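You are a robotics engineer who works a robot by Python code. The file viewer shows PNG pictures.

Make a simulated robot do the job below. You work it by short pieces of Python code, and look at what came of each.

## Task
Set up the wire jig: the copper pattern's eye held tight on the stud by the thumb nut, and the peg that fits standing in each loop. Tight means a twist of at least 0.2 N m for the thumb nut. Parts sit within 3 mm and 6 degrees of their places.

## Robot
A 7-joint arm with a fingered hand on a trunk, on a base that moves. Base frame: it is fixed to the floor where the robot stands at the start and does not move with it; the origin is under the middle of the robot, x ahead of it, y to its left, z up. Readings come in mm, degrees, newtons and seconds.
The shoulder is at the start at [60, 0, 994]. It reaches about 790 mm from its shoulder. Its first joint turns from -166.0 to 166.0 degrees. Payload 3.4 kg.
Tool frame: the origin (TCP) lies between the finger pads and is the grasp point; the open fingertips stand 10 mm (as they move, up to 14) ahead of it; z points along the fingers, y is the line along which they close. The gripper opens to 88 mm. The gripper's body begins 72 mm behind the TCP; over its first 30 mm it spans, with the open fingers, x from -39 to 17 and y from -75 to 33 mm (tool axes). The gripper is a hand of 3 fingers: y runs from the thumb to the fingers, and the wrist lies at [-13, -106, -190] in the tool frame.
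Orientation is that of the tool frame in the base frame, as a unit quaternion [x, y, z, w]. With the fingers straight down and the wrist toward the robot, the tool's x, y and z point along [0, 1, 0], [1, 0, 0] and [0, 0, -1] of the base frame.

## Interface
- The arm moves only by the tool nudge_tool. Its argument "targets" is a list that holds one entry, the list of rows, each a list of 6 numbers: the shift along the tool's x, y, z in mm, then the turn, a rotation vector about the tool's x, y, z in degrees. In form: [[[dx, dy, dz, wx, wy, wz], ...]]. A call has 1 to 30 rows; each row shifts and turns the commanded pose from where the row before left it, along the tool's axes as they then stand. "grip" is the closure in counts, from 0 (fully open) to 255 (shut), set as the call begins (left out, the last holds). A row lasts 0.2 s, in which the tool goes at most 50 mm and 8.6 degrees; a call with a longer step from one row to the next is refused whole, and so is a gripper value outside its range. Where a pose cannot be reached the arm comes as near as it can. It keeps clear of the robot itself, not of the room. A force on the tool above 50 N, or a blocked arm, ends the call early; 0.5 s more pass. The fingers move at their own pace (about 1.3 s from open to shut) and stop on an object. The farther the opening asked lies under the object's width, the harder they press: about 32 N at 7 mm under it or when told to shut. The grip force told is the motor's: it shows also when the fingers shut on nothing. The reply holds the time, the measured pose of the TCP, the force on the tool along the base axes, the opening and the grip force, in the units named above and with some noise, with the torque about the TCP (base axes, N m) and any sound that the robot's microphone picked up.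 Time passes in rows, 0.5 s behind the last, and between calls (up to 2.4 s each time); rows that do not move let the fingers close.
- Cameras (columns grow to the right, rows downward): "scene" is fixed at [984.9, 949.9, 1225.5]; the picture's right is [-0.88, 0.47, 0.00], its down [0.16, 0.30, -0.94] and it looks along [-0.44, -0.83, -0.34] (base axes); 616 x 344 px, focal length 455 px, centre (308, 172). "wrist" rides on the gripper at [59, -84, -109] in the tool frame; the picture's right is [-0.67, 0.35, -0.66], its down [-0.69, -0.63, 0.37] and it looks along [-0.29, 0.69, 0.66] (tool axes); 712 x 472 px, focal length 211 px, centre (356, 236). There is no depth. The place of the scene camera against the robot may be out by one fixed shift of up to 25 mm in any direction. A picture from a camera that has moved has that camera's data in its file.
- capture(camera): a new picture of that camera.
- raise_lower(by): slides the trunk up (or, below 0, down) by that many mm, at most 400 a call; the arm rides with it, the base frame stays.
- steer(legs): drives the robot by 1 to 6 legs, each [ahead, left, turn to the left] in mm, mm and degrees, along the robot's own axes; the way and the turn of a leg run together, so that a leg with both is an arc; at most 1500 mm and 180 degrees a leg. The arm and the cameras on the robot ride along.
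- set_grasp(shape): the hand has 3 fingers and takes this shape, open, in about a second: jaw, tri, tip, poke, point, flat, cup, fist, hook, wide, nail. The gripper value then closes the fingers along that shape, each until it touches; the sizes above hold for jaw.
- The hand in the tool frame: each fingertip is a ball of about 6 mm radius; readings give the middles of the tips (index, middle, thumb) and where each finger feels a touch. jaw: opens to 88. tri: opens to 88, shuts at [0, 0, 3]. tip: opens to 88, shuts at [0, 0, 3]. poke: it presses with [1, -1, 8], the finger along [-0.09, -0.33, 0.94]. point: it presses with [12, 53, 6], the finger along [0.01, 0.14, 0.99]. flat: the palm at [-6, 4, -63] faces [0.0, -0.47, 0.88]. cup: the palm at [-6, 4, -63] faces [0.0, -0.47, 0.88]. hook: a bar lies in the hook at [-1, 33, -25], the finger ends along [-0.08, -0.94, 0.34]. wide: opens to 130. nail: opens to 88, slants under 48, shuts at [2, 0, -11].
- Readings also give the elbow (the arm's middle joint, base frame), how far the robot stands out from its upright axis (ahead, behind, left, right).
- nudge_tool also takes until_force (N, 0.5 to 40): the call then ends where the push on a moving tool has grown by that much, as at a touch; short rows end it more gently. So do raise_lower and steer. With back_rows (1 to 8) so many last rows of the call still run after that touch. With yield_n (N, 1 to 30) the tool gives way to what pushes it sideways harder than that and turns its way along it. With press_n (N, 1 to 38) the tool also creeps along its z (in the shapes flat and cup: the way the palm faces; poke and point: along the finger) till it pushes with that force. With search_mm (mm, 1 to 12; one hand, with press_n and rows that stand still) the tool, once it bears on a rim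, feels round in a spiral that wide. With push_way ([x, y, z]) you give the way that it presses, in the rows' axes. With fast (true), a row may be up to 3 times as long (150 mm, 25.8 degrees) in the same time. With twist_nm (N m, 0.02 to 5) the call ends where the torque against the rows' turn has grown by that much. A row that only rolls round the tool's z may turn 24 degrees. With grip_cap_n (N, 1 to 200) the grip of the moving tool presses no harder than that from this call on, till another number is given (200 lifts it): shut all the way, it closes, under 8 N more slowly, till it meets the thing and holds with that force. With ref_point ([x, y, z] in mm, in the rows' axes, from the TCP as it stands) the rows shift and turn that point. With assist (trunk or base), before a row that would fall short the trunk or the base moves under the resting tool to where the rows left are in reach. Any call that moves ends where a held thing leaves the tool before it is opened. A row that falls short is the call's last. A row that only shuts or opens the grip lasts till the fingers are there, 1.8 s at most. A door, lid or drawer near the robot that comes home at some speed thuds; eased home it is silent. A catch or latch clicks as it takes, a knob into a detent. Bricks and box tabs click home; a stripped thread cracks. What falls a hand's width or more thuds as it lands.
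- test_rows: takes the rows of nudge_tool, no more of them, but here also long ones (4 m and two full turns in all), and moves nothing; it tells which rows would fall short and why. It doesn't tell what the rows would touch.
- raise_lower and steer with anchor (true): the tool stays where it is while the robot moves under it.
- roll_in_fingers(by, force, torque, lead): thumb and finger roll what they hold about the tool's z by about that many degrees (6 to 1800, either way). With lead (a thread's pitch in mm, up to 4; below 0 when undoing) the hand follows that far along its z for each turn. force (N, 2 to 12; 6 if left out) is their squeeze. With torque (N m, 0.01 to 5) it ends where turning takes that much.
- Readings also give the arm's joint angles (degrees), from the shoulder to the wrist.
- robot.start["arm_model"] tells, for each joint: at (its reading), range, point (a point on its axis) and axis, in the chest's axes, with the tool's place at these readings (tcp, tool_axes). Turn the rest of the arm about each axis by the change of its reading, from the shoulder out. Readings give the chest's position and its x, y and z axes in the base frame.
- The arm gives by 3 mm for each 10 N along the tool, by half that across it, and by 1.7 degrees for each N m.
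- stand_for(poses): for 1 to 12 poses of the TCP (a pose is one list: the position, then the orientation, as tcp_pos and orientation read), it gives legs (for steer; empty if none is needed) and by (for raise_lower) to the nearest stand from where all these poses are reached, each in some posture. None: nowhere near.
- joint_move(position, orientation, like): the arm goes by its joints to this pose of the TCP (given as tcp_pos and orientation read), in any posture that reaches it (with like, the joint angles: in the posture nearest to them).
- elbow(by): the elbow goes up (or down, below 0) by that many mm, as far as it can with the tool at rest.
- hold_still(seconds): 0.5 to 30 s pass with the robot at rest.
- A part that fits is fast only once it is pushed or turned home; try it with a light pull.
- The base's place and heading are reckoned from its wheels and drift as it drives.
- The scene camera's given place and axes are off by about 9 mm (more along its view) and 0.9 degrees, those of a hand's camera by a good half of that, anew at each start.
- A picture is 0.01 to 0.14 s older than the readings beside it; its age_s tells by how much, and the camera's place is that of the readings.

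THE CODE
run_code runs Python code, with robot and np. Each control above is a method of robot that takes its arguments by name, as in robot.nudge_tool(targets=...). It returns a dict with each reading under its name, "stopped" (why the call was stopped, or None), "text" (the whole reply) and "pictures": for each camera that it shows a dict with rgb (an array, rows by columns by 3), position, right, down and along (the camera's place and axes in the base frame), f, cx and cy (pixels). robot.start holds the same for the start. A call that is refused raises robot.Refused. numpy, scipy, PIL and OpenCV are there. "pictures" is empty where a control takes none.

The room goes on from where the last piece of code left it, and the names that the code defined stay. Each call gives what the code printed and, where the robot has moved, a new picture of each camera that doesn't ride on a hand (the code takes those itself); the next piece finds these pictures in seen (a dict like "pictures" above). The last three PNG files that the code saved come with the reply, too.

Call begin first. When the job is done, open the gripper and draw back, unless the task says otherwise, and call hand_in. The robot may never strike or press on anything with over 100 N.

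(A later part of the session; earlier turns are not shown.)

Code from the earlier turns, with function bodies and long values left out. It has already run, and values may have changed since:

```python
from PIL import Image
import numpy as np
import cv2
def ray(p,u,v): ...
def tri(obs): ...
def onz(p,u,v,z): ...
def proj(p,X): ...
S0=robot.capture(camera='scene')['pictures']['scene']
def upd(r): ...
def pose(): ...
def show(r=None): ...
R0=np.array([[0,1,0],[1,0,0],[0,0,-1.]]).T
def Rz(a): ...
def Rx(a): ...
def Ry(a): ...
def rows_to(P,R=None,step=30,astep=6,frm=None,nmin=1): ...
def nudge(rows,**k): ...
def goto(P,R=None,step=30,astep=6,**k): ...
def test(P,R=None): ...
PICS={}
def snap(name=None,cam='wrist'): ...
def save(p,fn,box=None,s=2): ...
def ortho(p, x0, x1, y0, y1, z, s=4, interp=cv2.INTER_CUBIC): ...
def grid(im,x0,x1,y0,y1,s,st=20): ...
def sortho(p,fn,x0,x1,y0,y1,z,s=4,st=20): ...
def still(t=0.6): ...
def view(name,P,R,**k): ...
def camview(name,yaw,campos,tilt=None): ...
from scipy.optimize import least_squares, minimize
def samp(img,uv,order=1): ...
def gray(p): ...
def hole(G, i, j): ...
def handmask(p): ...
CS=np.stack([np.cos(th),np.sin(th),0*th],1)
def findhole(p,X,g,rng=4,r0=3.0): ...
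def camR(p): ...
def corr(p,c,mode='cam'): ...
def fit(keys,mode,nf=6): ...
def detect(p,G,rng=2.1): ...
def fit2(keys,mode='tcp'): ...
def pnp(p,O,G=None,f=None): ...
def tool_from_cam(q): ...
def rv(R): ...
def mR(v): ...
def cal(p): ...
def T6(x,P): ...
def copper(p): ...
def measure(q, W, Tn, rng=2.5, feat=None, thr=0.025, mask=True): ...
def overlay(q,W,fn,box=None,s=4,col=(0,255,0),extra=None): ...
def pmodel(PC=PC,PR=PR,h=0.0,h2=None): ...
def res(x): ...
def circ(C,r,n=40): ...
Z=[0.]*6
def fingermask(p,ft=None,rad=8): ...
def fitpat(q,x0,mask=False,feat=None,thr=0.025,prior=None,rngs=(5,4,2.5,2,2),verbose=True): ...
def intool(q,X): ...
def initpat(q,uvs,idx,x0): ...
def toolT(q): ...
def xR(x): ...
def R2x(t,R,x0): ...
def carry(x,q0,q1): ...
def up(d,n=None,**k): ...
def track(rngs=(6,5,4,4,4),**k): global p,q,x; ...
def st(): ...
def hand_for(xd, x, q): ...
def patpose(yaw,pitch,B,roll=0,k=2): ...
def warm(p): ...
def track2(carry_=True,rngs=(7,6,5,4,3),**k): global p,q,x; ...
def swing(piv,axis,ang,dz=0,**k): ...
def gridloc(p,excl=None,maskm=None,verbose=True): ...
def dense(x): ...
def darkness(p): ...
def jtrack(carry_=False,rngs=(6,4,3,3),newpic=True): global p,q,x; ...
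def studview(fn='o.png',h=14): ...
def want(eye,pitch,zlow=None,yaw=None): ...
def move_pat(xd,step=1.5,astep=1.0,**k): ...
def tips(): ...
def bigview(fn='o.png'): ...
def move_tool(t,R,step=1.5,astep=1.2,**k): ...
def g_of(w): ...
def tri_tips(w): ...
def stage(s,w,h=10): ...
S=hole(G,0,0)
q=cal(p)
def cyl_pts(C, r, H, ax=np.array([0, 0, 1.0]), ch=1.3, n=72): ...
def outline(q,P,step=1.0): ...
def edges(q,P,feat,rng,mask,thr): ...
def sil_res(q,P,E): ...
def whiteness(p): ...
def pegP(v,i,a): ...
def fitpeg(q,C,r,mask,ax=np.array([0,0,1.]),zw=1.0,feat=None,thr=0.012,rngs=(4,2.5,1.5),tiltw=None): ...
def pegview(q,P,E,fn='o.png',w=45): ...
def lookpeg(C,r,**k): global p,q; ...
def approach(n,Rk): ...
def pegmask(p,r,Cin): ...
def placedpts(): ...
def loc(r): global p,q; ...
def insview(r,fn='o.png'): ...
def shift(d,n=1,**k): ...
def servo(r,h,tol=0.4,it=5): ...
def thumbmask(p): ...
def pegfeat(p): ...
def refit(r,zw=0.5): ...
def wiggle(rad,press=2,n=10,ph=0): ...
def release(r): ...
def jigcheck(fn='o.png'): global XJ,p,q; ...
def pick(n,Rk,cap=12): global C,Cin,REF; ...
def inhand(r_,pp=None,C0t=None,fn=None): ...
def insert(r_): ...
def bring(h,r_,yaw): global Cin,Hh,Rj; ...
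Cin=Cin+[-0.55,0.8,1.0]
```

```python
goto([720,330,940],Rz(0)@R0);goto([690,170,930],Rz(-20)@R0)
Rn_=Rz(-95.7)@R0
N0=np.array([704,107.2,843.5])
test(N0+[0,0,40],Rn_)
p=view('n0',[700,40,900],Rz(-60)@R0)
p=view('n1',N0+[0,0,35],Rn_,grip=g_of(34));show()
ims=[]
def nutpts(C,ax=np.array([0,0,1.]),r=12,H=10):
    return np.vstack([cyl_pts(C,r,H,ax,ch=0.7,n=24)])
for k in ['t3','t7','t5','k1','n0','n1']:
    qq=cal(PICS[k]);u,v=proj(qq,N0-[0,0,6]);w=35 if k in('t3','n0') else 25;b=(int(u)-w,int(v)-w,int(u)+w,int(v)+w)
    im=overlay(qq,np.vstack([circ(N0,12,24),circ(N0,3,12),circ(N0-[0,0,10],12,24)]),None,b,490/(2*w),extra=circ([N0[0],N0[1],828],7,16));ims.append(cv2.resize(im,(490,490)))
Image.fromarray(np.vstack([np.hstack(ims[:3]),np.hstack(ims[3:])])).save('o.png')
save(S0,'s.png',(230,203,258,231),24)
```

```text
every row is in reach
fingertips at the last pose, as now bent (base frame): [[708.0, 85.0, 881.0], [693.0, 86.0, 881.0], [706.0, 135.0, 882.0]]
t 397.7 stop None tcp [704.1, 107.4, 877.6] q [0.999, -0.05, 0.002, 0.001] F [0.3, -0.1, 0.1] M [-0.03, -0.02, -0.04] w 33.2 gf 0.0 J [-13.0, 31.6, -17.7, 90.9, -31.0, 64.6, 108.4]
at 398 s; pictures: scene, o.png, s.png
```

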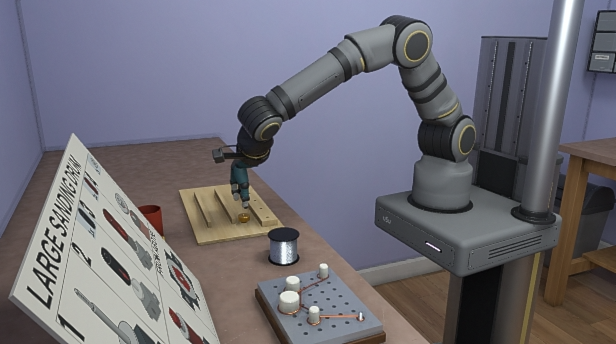

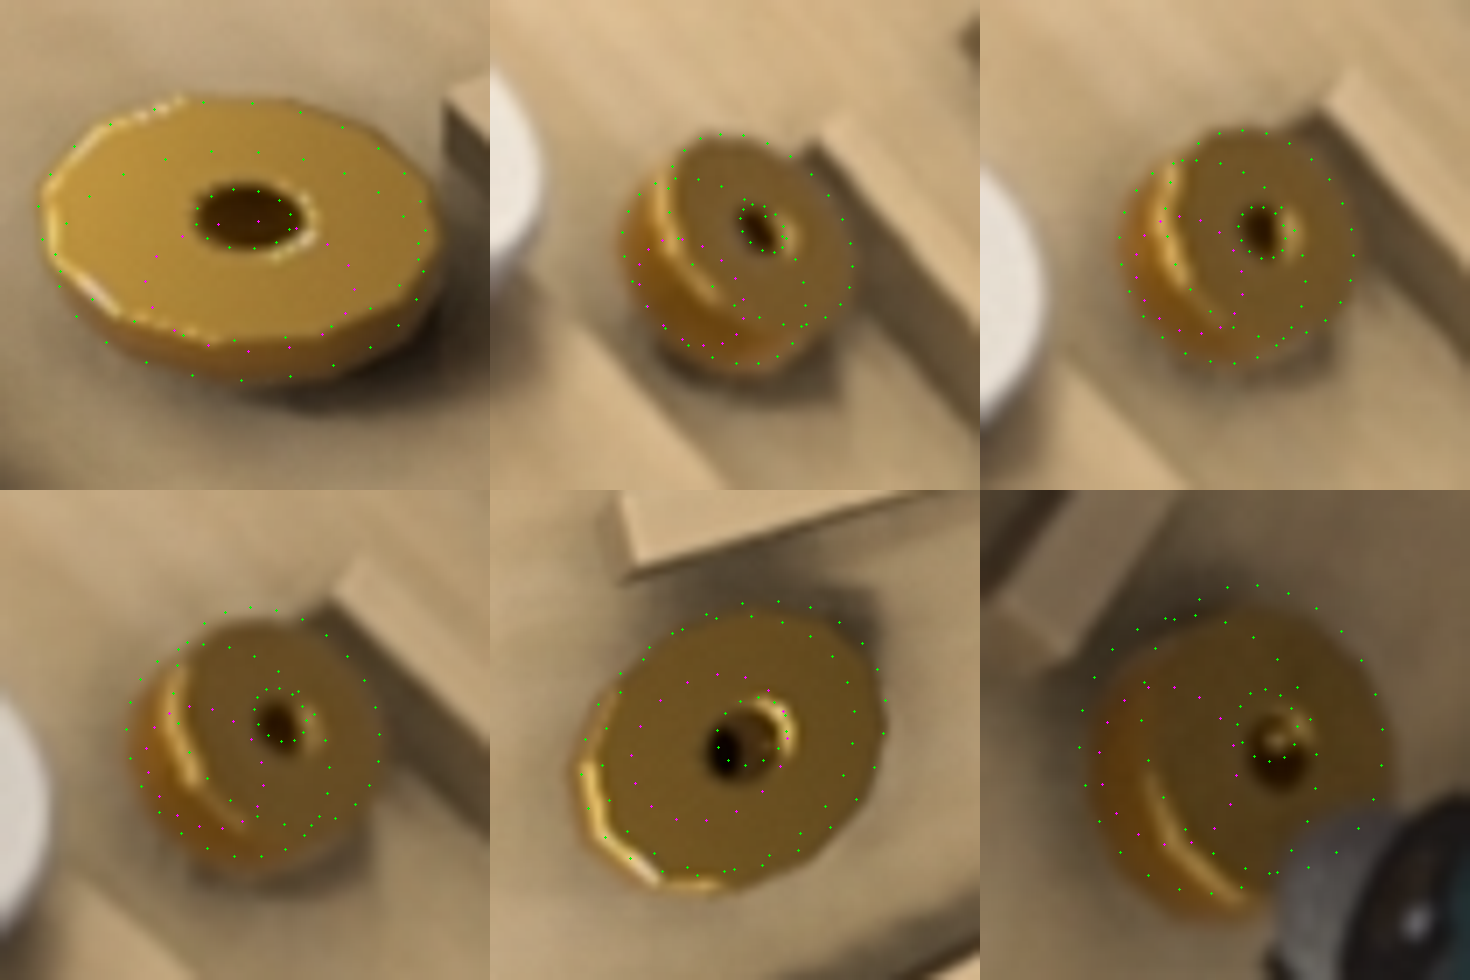

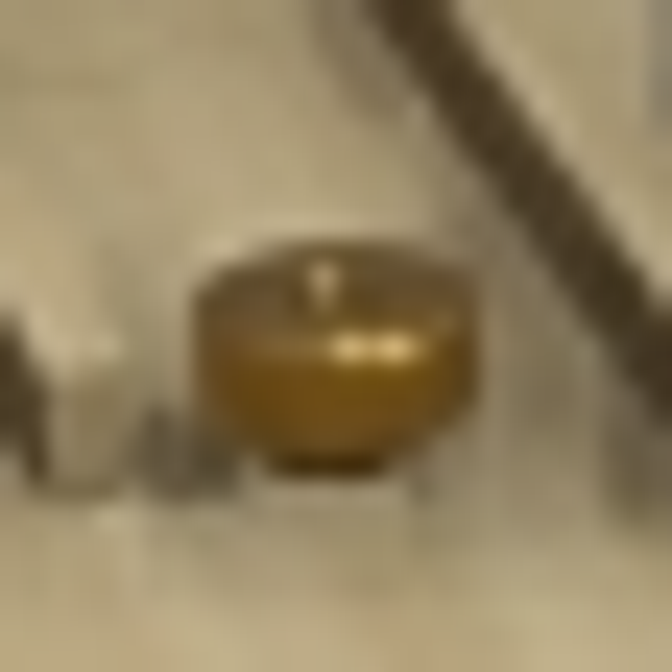

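```python
def brass(p):
    a=p['rgb'].astype(float);return (a[...,0]-a[...,2])/(a.sum(2)+30)
def nutP(C,ax=np.array([0,0,1.]),r=12.15,H=10): return cyl_pts(C,r,H,ax,ch=0.6)
def fitnut(q,C,mask,ax=np.array([0,0,1.]),rngs=(4,2.5,1.5),tiltw=30):
    C0=np.array(C,float);v=np.zeros(5)
    P=lambda v:nutP(C0+[v[0],v[1],0],mR([v[3],v[4],0])@ax,12.15+v[2])
    for rng in rngs:
        E=edges(q,P(v),brass(q),rng,mask,0.01)
        o=least_squares(lambda v:np.r_[sil_res(q,P(v),E),v[2]*2,v[:2]*0.02,v[3:]*tiltw],v,loss='soft_l1',f_scale=.3);v=o.x
    C=C0+[v[0],v[1],0];print('nut top',C,'tool',intool(q,C),'dr %.2f'%v[2],v[3:],'n',len(E),'rms %.2f'%np.sqrt(np.mean(o.fun**2)))
    return C,P(v),E
def looknut(C,**k):
    global p,q
    p=snap();q=cal(p);return fitnut(q,C,thumbmask(p),**k)
for k in ['t3','t7','t5','k1','n0']: fitnut(cal(PICS[k]),N0,None)
C,P,E=looknut(N0)
d=intool(q,C);nudge([[d[0]/4,d[1]/4,(d[2]-12)/4,0,0,0]]*4);still();C,P,E=looknut(C)
d=intool(q,C);nudge([[d[0]/5,(d[1]-0.3)/5,(d[2]+2)/5,0,0,0]]*5,until_force=3);still();st();C,P,E=looknut(C)
pegview(q,P,E)
```

```text
nut top [704.65 107.03 843.5 ] tool [128.8  -34.    70.19] dr 0.39 [0. 0.] n 156 rms 0.77
nut top [703.28 107.33 843.5 ] tool [47.81 83.37 56.03] dr -0.49 [0. 0.] n 70 rms 0.40
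nut top [704.23 107.09 843.5 ] tool [ 6.86 44.3  73.25] dr -0.17 [0. 0.] n 73 rms 0.27
nut top [702.84 106.27 843.5 ] tool [26.47 44.18 58.  ] dr -0.24 [0. 0.] n 78 rms 0.33
nut top [703.34 106.89 843.5 ] tool [ 35.63 -52.81  57.26] dr -0.23 [-0. -0.] n 128 rms 0.76
nut top [702.14 108.74 843.5 ] tool [-2.13 -1.13 34.1 ] dr 0.02 [0. 0.] n 77 rms 0.37
nut top [703.44 107.66 843.5 ] tool [ 0.14 -0.79 12.7 ] dr 0.06 [0. 0.] n 81 rms 0.39
None [702.9, 106.7, 841.8] F [0.15, 0.11, 0.29] w 33.2 gf 0.2 [[7.0, 23.0, 3.6], [-7.9, 23.5, 3.8], [0.3, -23.8, 3.1]] None
nut top [702.7  106.78 843.5 ] tool [-0.2  -0.05 -1.7 ] dr 0.09 [ 0. -0.] n 90 rms 0.49
at 402 s; pictures: scene, o.png
```

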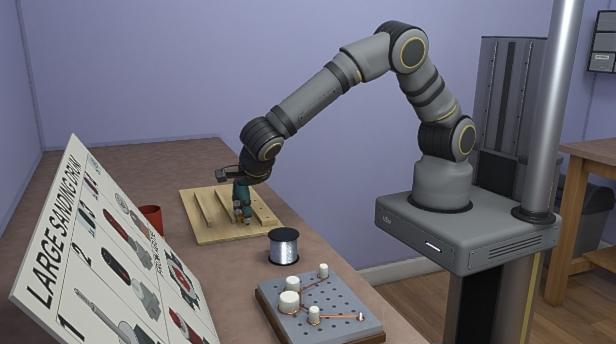

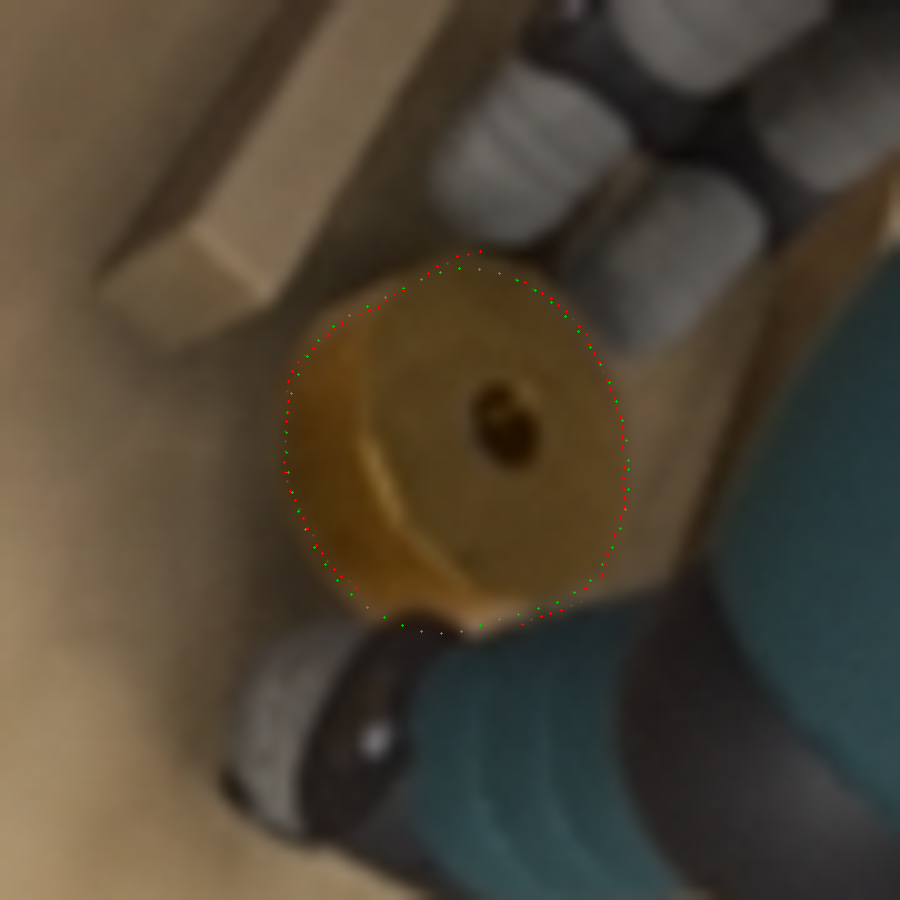

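```python
nudge([Z],grip=255,grip_cap_n=10);still(1);st()
C,P,E=looknut(C);a=pegview(q,P,E,None);Nin=intool(q,C);NREF=(p,Nin.copy())
up(8,n=4);up(30,n=6);still();st()
t,R=toolT(cal(snap()));C,P,E=looknut(t+R@Nin);b=pegview(q,P,E,None);Nin=intool(q,C)
Image.fromarray(np.hstack([a,b])).save('o.png')
```

```text
None [703.0, 106.7, 841.7] F [0.36, 0.12, 0.07] w 19.0 gf 10.3 [[6.7, 14.5, 4.0], [-7.1, 15.4, 2.9], [-0.3, -16.2, 1.9]] [[5.2, 12.8, 2.5], [-6.0, 11.8, 3.4], [0.4, -12.4, 1.9]]
nut top [702.87 106.06 843.5 ] tool [-0.07  0.65 -1.8 ] dr 0.07 [0. 0.] n 74 rms 0.40
None [703.0, 109.5, 879.5] F [0.28, -0.24, -0.28] w 19.0 gf 10.2 [[6.7, 14.5, 4.0], [-7.1, 15.4, 2.9], [-0.3, -16.2, 1.9]] [[5.4, 11.5, 3.2], [-4.6, 12.2, 3.0], [-0.2, -12.2, 1.5]]
nut top [702.82 108.86 881.3 ] tool [-0.11  0.66 -1.8 ] dr 0.11 [0. 0.] n 74 rms 0.24
at 407 s; pictures: scene, o.png
```

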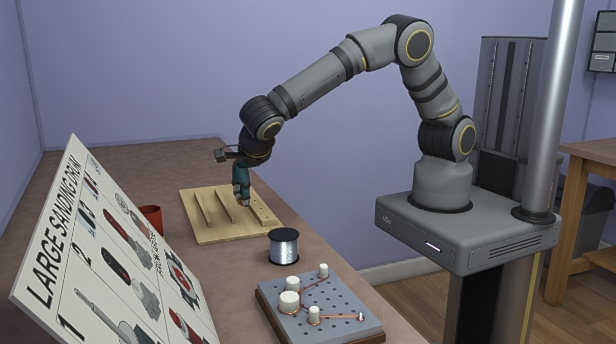

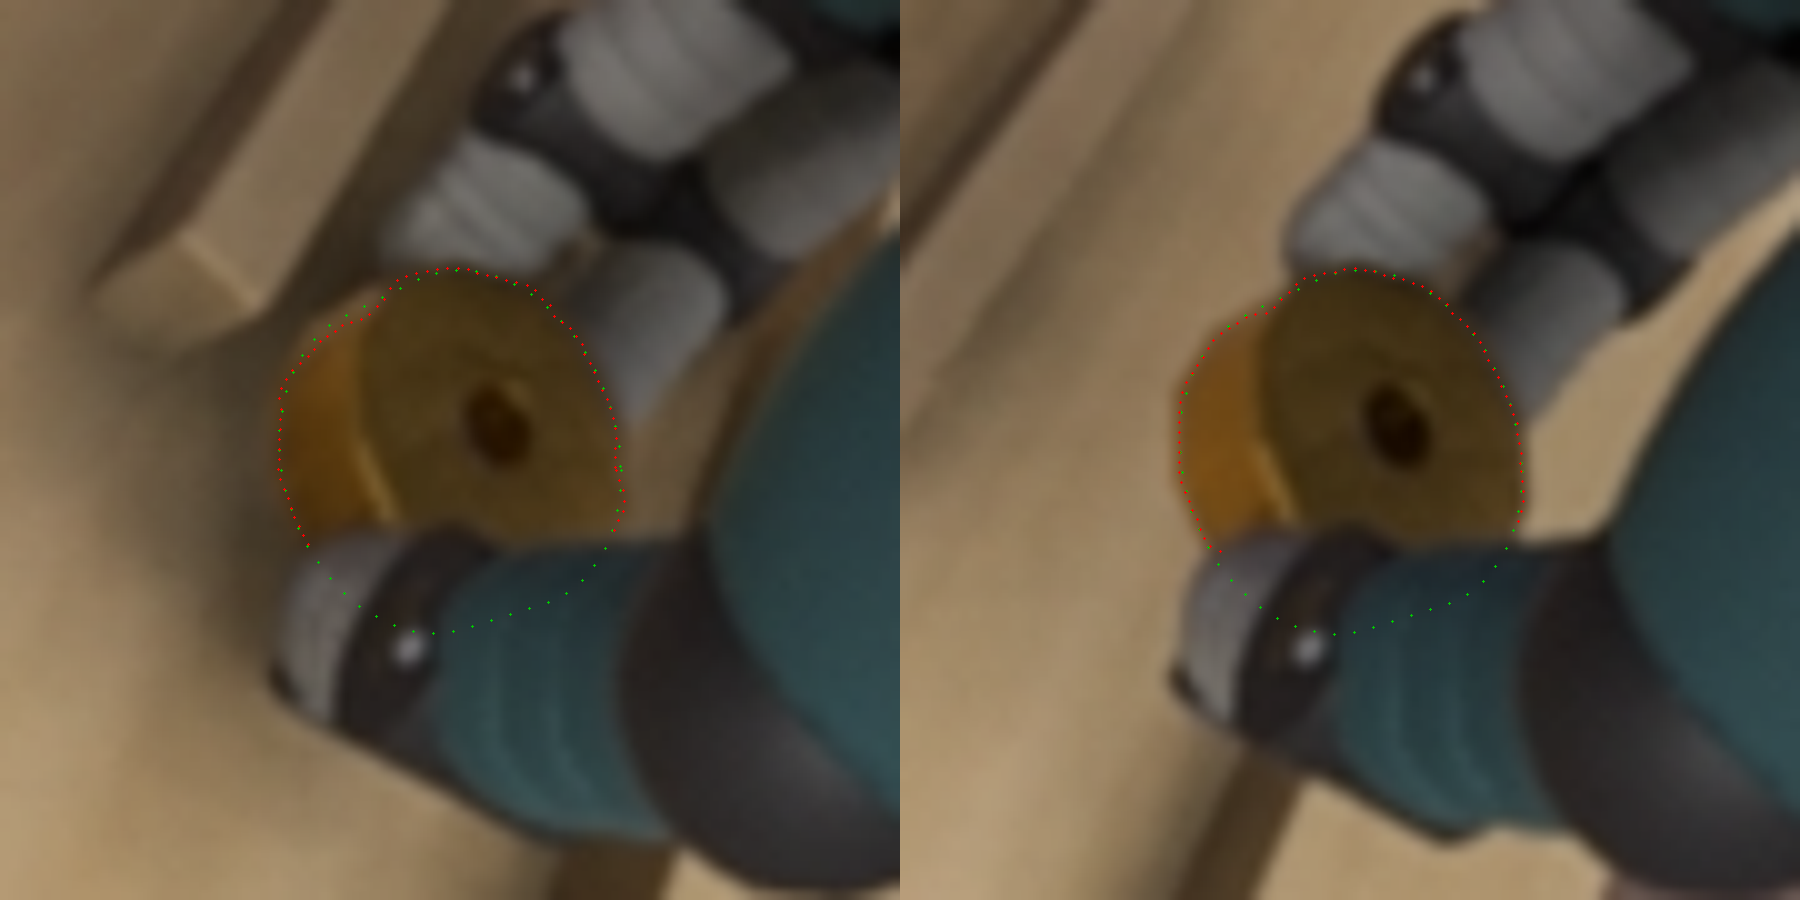

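```python
goto([690,150,925],Rz(-60)@R0,step=15,astep=4)
r=upd(robot.raise_lower(by=-100,anchor=True));show();st()
goto([680,330,930],Rz(10)@R0,step=15,astep=4);show()
goto([680,480,925],Rz(60)@R0,step=15,astep=4);show()
Rs_=Rz(110)@R0
test(S+[0,0,45],Rs_)
goto(S+[0,0,48],Rs_,step=10,astep=4);still();show();st()
p=snap();save(p,'w.png')
```

```text
t 411.3 stop None tcp [690.3, 148.9, 926.7] q [0.966, 0.258, 0.0, 0.003] F [0.1, 0.3, -0.9] M [0.01, -0.02, 0.02] w 18.2 gf 9.9 J [-13.5, 5.2, -11.7, 97.7, -35.8, 62.9, 74.7]
None [690.3, 148.9, 926.7] F [0.1, 0.3, -0.9] w 18.2 gf 9.9 [[7.5, 15.0, 3.3], [-7.1, 15.4, 2.9], [1.1, -16.3, 2.4]] [[5.0, 11.3, 3.2], [-4.9, 12.3, 3.1], [1.2, -12.0, 2.1]]
t 415.3 stop None tcp [680.0, 330.2, 929.1] q [0.644, 0.765, 0.0, 0.0] F [0.0, 0.4, -0.8] M [-0.02, 0.0, 0.02] w 16.1 gf 10.5 J [-22.3, -3.4, -7.9, 106.4, -4.8, 40.1, 7.3]
t 418.3 stop None tcp [679.9, 478.9, 926.0] q [0.259, 0.966, 0.004, -0.002] F [0.2, 0.9, 0.5] M [0.02, -0.03, -0.02] w 16.2 gf 10.1 J [-23.2, 15.1, -0.2, 85.2, 28.0, 52.0, -48.8]
every row is in reach
fingertips at the last pose, as now bent (base frame): [[677.0, 538.0, 888.0], [690.0, 543.0, 887.0], [693.0, 511.0, 888.0]]
t 422.1 stop None tcp [689.3, 525.1, 893.2] q [-0.176, 0.984, -0.006, -0.001] F [-0.2, 0.1, -0.9] M [-0.02, -0.04, 0.02] w 18.0 gf 10.0 J [-20.0, 47.7, 10.1, 41.7, 28.9, 87.2, -84.2]
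None [689.3, 525.1, 893.2] F [0.16, -0.09, -0.5] w 18.0 gf 10.0 [[7.2, 13.8, 2.7], [-8.3, 15.0, 3.2], [0.5, -16.4, 2.8]] [[5.9, 10.3, 2.8], [-6.4, 11.1, 3.1], [0.2, -12.7, 3.2]]
at 422 s; pictures: scene, w.png
```

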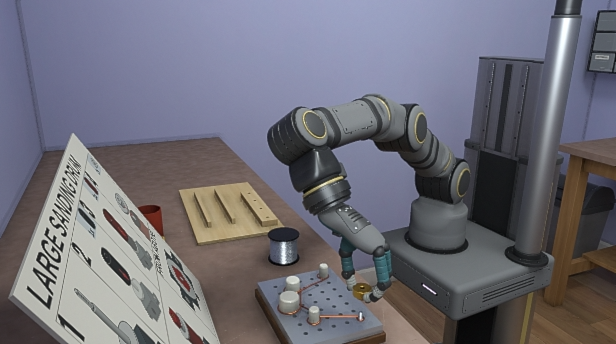

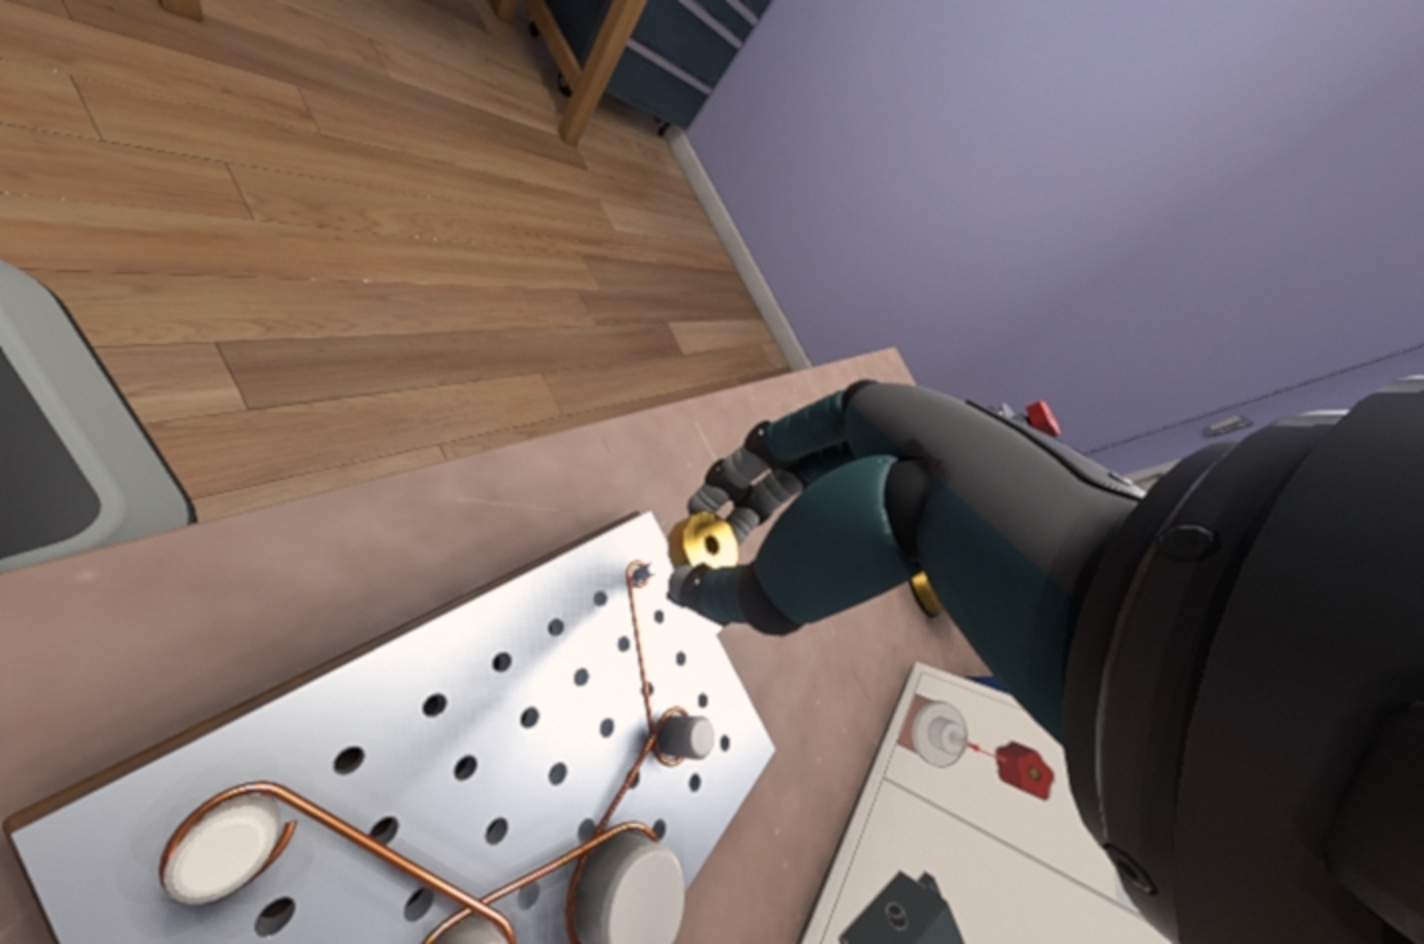

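```python
NH=15.5
def nutloc(refit=True,fn='o.png'):
    global p,q,Nin
    p=snap();m=fingermask(p);q0=cal(p);t,R=toolT(q0)
    uv=proj(q0,cyl_pts(t+R@Nin,14,17,-R[:,2]));cv2.fillPoly(m,[cv2.convexHull(uv.astype(np.float32))[:,0].astype(np.int32)],1)
    q=gridloc(p,placedpts(),m);t,R=toolT(q)
    C,P,E=fitnut(q,t+R@Nin,thumbmask(p),-R[:,2],rngs=(2.5,1.5))
    if refit:Nin=intool(q,C)
    e=t+R@(Nin+[0,0,NH])-S;print('nut bottom - stud base',e,'tilt',R[:2,2]*57.3)
    if fn:
        a=pegview(q,P,E,None);s=snap(cam='scene');c=np.array(Image.fromarray(s['rgb']).crop((325,270,395,340)).resize((900,900),Image.BICUBIC))
        Image.fromarray(np.hstack([a,c])).save(fn)
    return e
e=nutloc(False)
t,R=toolT(q);corrR=Rz(110)@R0@R.T;print(rv(corrR))
nudge([[0,0,0,*(R.T@rv(corrR))],Z]);still();e=nutloc(False)
for i in range(5):
    d=np.array([0,0,16.5])-e
    if np.hypot(*d[:2])<0.35 and abs(d[2])<1.2:break
    shift(d,n=max(1,int(np.linalg.norm(d)/5)));still();e=nutloc(False)
```

```text
grid n 16 rms 0.08 tcp [689.19 525.91 892.9 ] d [-0.11  0.81 -0.3 ] [ 0.11 -0.04  0.1 ]
nut top [690.24 527.95 894.69] tool [-1.69  1.53 -1.81] dr 1.15 [ 0. -0.] n 70 rms 0.68
nut bottom - stud base [-0.29  0.75 33.56] tilt [ 0.05 -0.59]
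[ 0.59  0.04 -0.38]
grid n 16 rms 0.08 tcp [688.57 526.25 893.05] d [-0.23  0.95 -0.35] [-0.25 -0.17  0.03]
nut top [689.52 528.29 894.84] tool [-1.58  1.6  -1.8 ] dr 1.21 [ 0. -0.] n 73 rms 0.68
nut bottom - stud base [-0.93  1.19 33.71] tilt [-0.08 -0.18]
grid n 13 rms 0.08 tcp [690.02 524.88 875.99] d [-0.28 -0.32 -1.01] [ 0.04 -0.1   0.01]
nut top [691.29 526.85 877.79] tool [-1.86  1.42 -1.8 ] dr 1.35 [ 0. -0.] n 72 rms 0.61
nut bottom - stud base [ 0.5  -0.14 16.66] tilt [-0.13  0.  ]
grid n 13 rms 0.09 tcp [689.99 524.9  876.01] d [-0.31 -0.3  -0.99] [ 0.   -0.1   0.01]
nut top [691.22 526.89 877.81] tool [-1.83  1.46 -1.8 ] dr 1.31 [ 0. -0.] n 73 rms 0.61
nut bottom - stud base [ 0.48 -0.13 16.68] tilt [-0.13 -0.04]
grid n 13 rms 0.07 tcp [689.05 525.04 875.29] d [ 0.75 -1.06 -1.21] [-0.22 -0.14 -0.  ]
nut top [690.38 526.9  877.09] tool [-1.88  1.29 -1.81] dr 1.39 [ 0. -0.] n 72 rms 0.63
nut bottom - stud base [-0.46 -0.05 15.96] tilt [-0.09 -0.26]
grid n 13 rms 0.06 tcp [689.06 525.02 875.24] d [ 0.76 -1.08 -1.16] [-0.17 -0.16 -0.  ]
nut top [690.33 526.51 877.04] tool [-1.7   0.97 -1.8 ] dr 1.64 [ 0. -0.] n 64 rms 0.69
nut bottom - stud base [-0.44 -0.06 15.91] tilt [-0.06 -0.21]
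grid n 14 rms 0.07 tcp [689.99 525.36 876.6 ] d [-0.31 -0.84  1.  ] [-0.1  -0.02  0.05]
nut top [691.27 526.93 878.4 ] tool [-1.73  1.04 -1.81] dr 1.60 [ 0. -0.] n 64 rms 0.68
nut bottom - stud base [ 0.45  0.31 17.27] tilt [-0.21 -0.14]
at 430 s; pictures: scene, o.png
```

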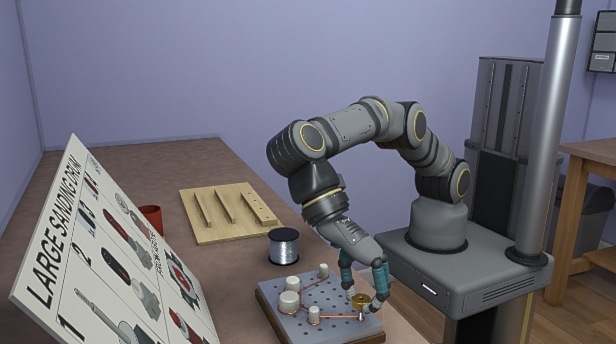

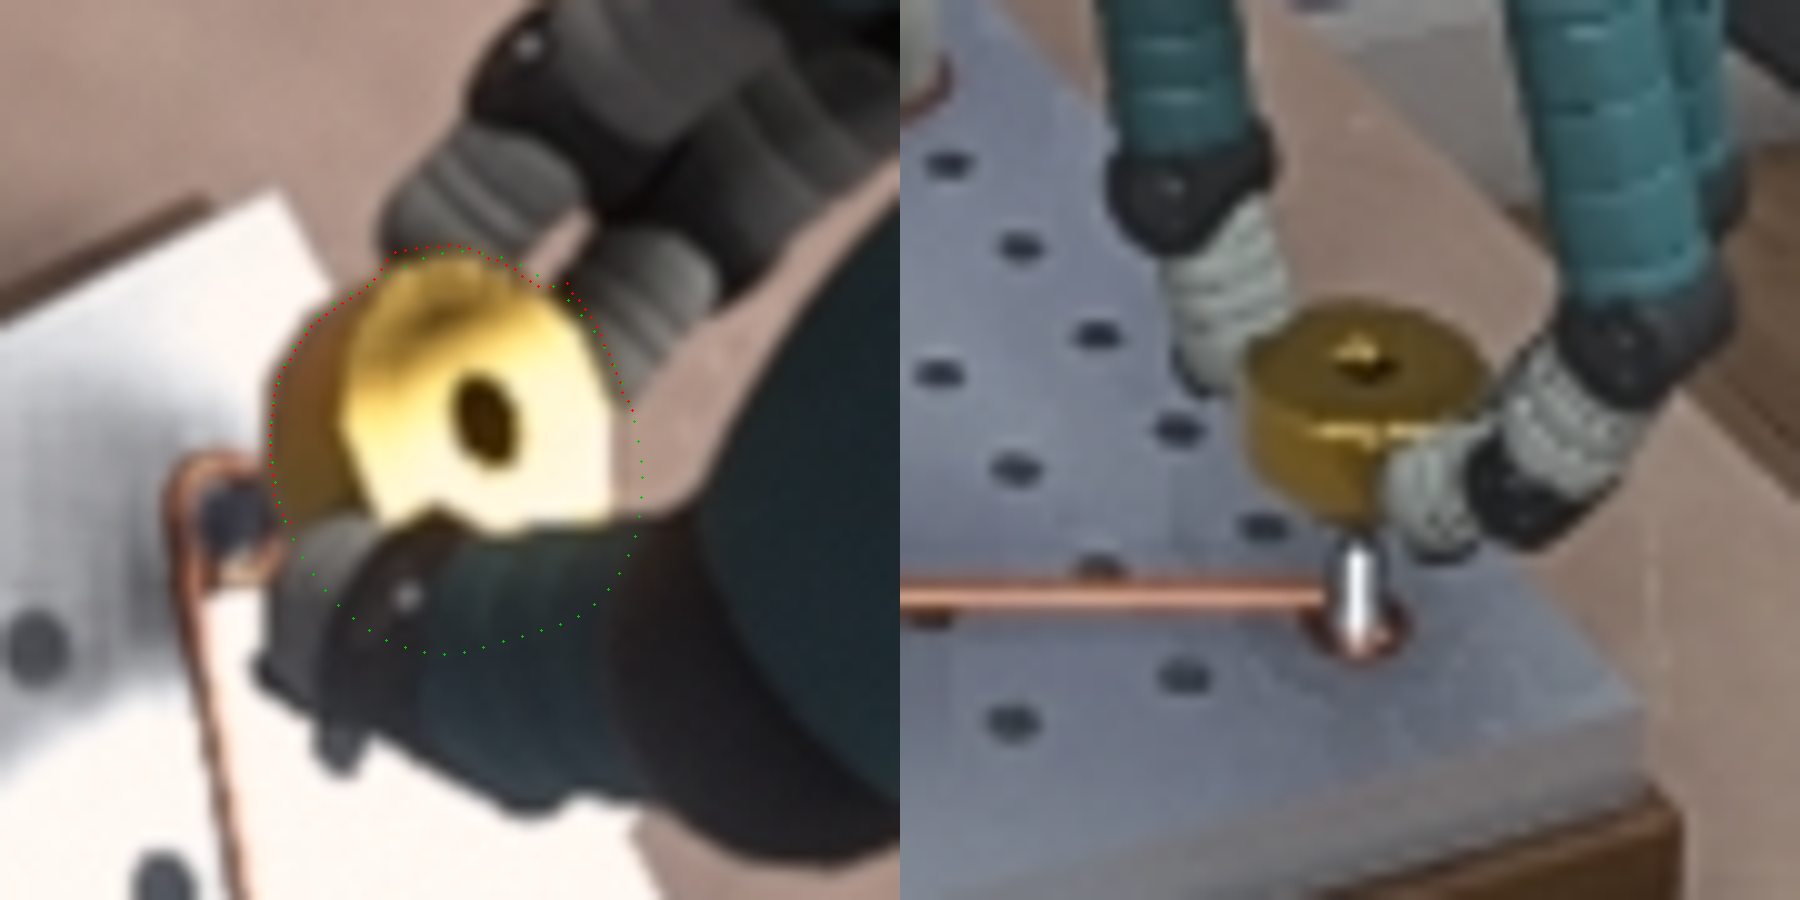

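```python
def bore(pp,Nin_,qq=None,verbose=True):
    qq=qq or cal(pp);t,R=toolT(qq);g=pp['rgb'].astype(float)[...,:2].mean(2)
    U=CS@R.T
    def score(d,r):
        C=t+R@(Nin_+[d[0],d[1],0]);a=samp(g,proj(qq,C+U*(r-0.7)));b=samp(g,proj(qq,C+U*(r+0.7)))
        return np.mean((b-a)/samp(g,proj(qq,C+U*(r+1.5))))
    best=max(((score((dx,dy),2.8),dx,dy) for dx in np.arange(-3,3.1,.5) for dy in np.arange(-3,3.1,.5)))
    o=minimize(lambda v:-score(v[:2],v[2]),[best[1],best[2],2.8],method='Nelder-Mead',options=dict(initial_simplex=np.array([best[1],best[2],2.8])+np.vstack([np.zeros(3),np.eye(3)*.3])))
    if verbose:print('bore',Nin_+[o.x[0],o.x[1],0],'r',o.x[2],'s',-o.fun)
    return Nin_+[o.x[0],o.x[1],0]
bore(NREF[0],NREF[1]);print(NREF[1]);bore(p,Nin);print(Nin);st()
```

```text
bore [ 0.27  0.85 -1.8 ] r 2.838562344823985 s 0.3605529011923218
[-0.07  0.65 -1.8 ]
bore [ 0.25  0.51 -1.8 ] r 3.158894467961107 s 0.5427835162298009
[-0.11  0.66 -1.8 ]
None [690.3, 526.2, 875.6] F [0.34, -0.25, -0.83] w 17.9 gf 10.0 [[7.3, 14.9, 3.9], [-7.0, 14.8, 2.1], [0.6, -15.9, 3.2]] [[5.4, 12.1, 3.2], [-5.3, 12.3, 2.6], [0.7, -11.7, 3.6]]
at 430 s; pictures: none, as the robot has not moved
```

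```python
Nin=np.array([0.1,0.55,-1.8])
def nutloc(fn='o.png',useb=True):
    global p,q
    p=snap();m=fingermask(p);q0=cal(p);t,R=toolT(q0)
    uv=proj(q0,cyl_pts(t+R@Nin,14,17,-R[:,2]));cv2.fillPoly(m,[cv2.convexHull(uv.astype(np.float32))[:,0].astype(np.int32)],1)
    q=gridloc(p,placedpts(),m);t,R=toolT(q)
    if useb: bore(p,Nin)
    e=t+R@(Nin+[0,0,NH])-S;print('nut bottom - stud base',e,'tilt',R[:2,2]*57.3,'yaw',np.degrees(np.arctan2(R[1,1],R[0,1])))
    if fn:
        a=pegview(q,nutP(t+R@Nin,-R[:,2]),np.zeros((0,4)),None);s=snap(cam='scene');c=np.array(Image.fromarray(s['rgb']).crop((325,270,395,340)).resize((900,900),Image.BICUBIC))
        Image.fromarray(np.hstack([a,c])).save(fn)
    return e
r=nudge([[0,0,1.0,0,0,0]]*12,until_force=3);print(r['stopped']);still();st();e=nutloc()
```

```text
None
None [688.8, 525.7, 864.9] F [-0.29, -2.03, 0.58] w 18.9 gf 10.3 [[7.3, 14.9, 3.9], [-7.0, 14.8, 2.1], [0.2, -16.5, 2.7]] [[5.0, 12.3, 2.5], [-5.0, 12.4, 2.4], [-0.3, -11.8, 3.4]]
grid n 13 rms 0.08 tcp [689.36 525.28 865.01] d [ 0.56 -0.42  0.11] [-0.26  0.03 -0.07]
bore [-0.05  0.4  -1.8 ] r 3.0885416298906696 s 0.5300543775719517
nut bottom - stud base [-0.28  0.11  5.68] tilt [0.02 0.1 ] yaw 109.84927927208079
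at 433 s; pictures: scene, o.png
```

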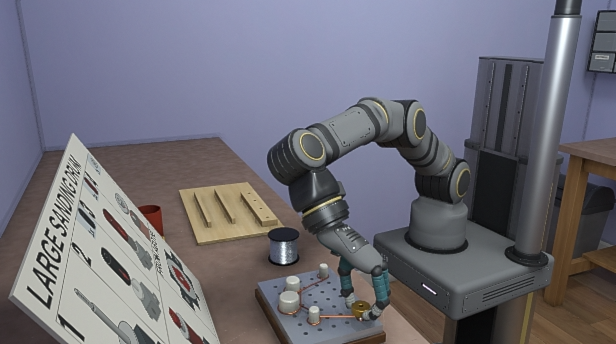

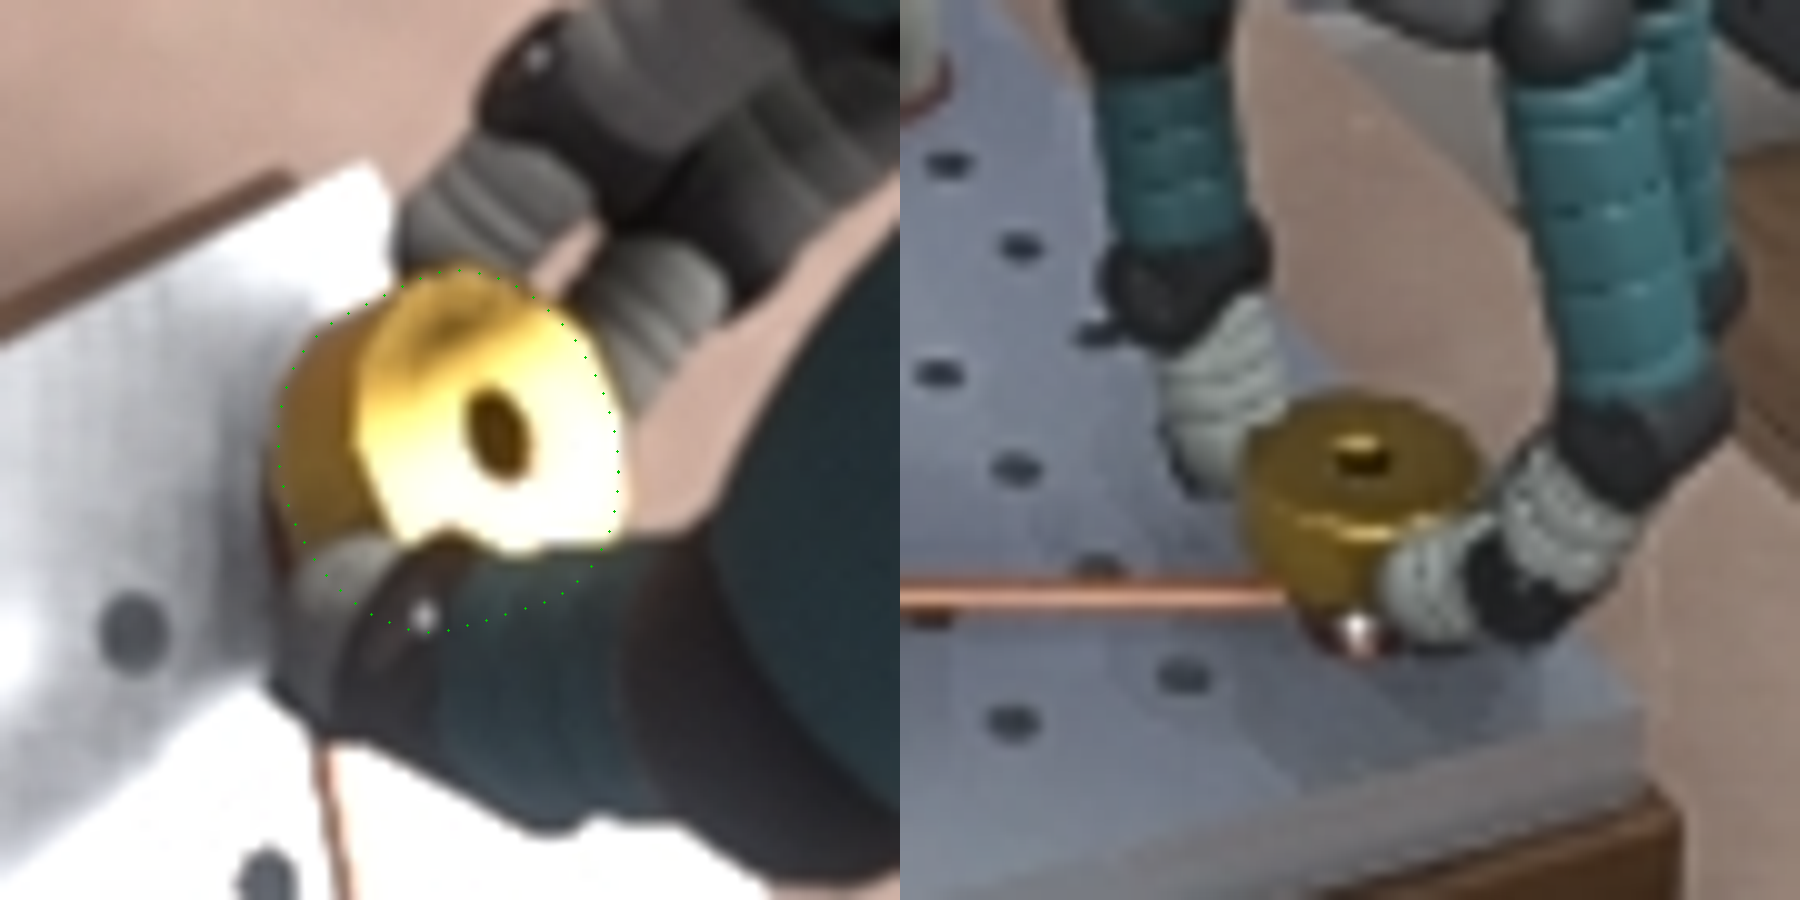

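```python
shift([0,-0.4,0])
r=nudge([Z]*8,press_n=3);still();st();e=nutloc();print(r['text'])
```

```text
None [689.0, 525.2, 864.5] F [-0.41, 0.95, 2.59] w 18.8 gf 9.6 [[7.5, 15.5, 2.6], [-7.0, 14.8, 2.1], [1.3, -15.5, 1.5]] [[5.6, 12.1, 2.7], [-4.3, 12.3, 3.4], [1.4, -11.8, 3.1]]
grid n 15 rms 0.08 tcp [689.56 524.81 864.61] d [ 0.56 -0.39  0.11] [-0.28  0.05 -0.05]
bore [-0.32  1.26 -1.8 ] r 3.1510642473411257 s 0.5141800852946854
nut bottom - stud base [-0.09 -0.34  5.28] tilt [-0.02  0.19] yaw 109.8710689701478
clock: 435.4
tcp_pos: [688.9, 525.3, 864.5]
orientation: [-0.173, 0.985, 0.003, 0.0]
force: [0.6, 1.4, 2.3]
mean force: [-0.36, -0.06, 2.28]
moment: [-0.02, 0.0, 0.05]
grip_width: 18.7
gripper_force: 9.6
shape: tri
fingertips: [[7.5, 15.5, 2.6], [-7.0, 14.8, 2.1], [0.7, -15.8, 2.6]]
touch: [[4.5, 11.9, 3.3], [-5.2, 11.4, 2.9], [0.3, -12.1, 3.1]]
joint angles: [-18.5, 46.2, 10.8, 50.0, 29.8, 81.3, -88.0]
elbow: [454.4, 290.2, 1054.1]
joints allow a turn about the tool's z of: [170.0, -10.0]
trunk travel left (down, up): [-367.0, 223.0]
robot x, y, heading: [193.9, 212.7, 0.1]
stands out: [590.0, 278.0, 357.0, 279.0]
chest position: [198.6, 218.1, 895.0]
chest axes: [[1.0, -0.0001, 0.0002], [0.0001, 1.0, -0.0009], [-0.0002, 0.0009, 1.0]]
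at 436 s; pictures: scene, o.png
```

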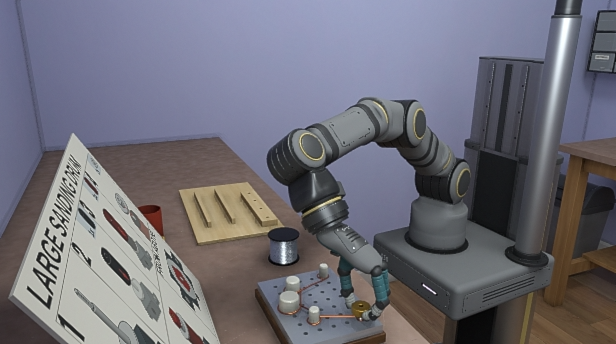

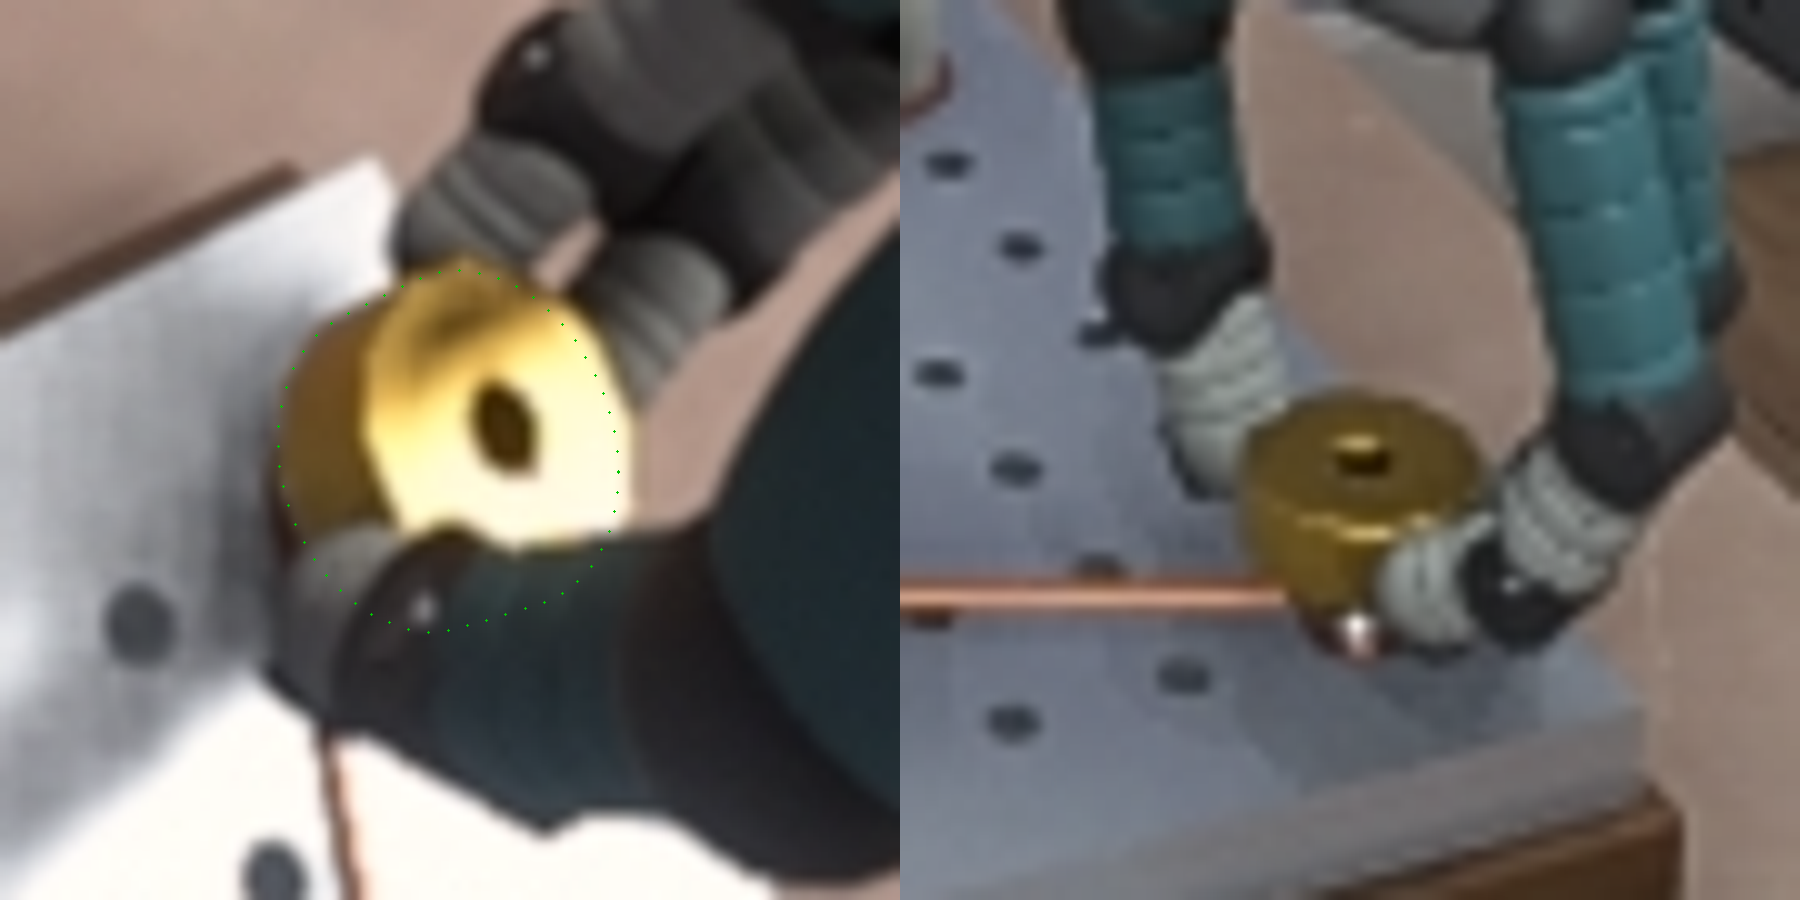

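```python
print(robot.test_rows(targets=[[[0,0,0,0,0,140]]])['text'])
r=nudge([[0,0,0,0,0,7]]*20,press_n=2,twist_nm=0.25,ref_point=[0,0.6,0]);print(r['text']);still();st();show()
e=nutloc()
```

```text
every row is in reach
fingertips at the last pose, as now bent (base frame): [[706.0, 525.0, 861.0], [699.0, 512.0, 861.0], [676.0, 534.0, 862.0]]
clock: 440.4
tcp_pos: [688.6, 527.9, 864.0]
orientation: [0.867, 0.498, 0.002, -0.003]
force: [-1.3, -0.7, 2.2]
moment: [-0.05, -0.02, 0.01]
grip_width: 18.5
gripper_force: 10.0
shape: tri
fingertips: [[7.3, 14.6, 3.2], [-7.9, 14.7, 2.9], [0.1, -16.6, 2.3]]
touch: [[4.8, 11.8, 2.9], [-5.6, 11.3, 4.7], [0.5, -11.6, 3.0]]
joint angles: [-70.7, 38.5, -39.2, 70.1, -12.4, 65.4, 75.3]
elbow: [339.0, 384.1, 1082.0]
joints allow a turn about the tool's z of: [30.0, -150.0]
trunk travel left (down, up): [-367.0, 223.0]
robot x, y, heading: [193.9, 212.7, 0.1]
stands out: [531.0, 278.0, 430.0, 279.0]
chest position: [198.3, 218.3, 895.0]
chest axes: [[1.0, -0.0002, 0.0006], [0.0002, 1.0, -0.0011], [-0.0006, 0.0011, 1.0]]
None [688.6, 527.9, 864.0] F [-1.69, -0.44, 2.59] w 18.5 gf 10.4 [[7.3, 14.6, 3.2], [-7.9, 14.7, 2.9], [0.1, -16.6, 2.3]] [[4.4, 12.5, 3.1], [-6.0, 12.7, 4.5], [1.0, -12.5, 1.9]]
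t 441.0 stop None tcp [688.6, 527.9, 864.0] q [0.867, 0.498, 0.002, -0.003] F [-2.0, -1.6, 2.8] M [-0.01, -0.02, 0.02] w 18.5 gf 10.4 J [-70.6, 38.5, -39.1, 70.0, -12.3, 65.5, 75.2]
grid n 3 rms 0.02 tcp [688.58 526.75 864.43] d [-0.02 -1.15  0.43] [ 0.05 -0.01 -0.06]
bore [-0.36  0.94 -1.8 ] r 2.9459941817078255 s 0.2582978378382885
nut bottom - stud base [-0.25  1.    5.1 ] tilt [0.04 0.46] yaw -30.318442644333974
at 441 s; pictures: scene, o.png
```

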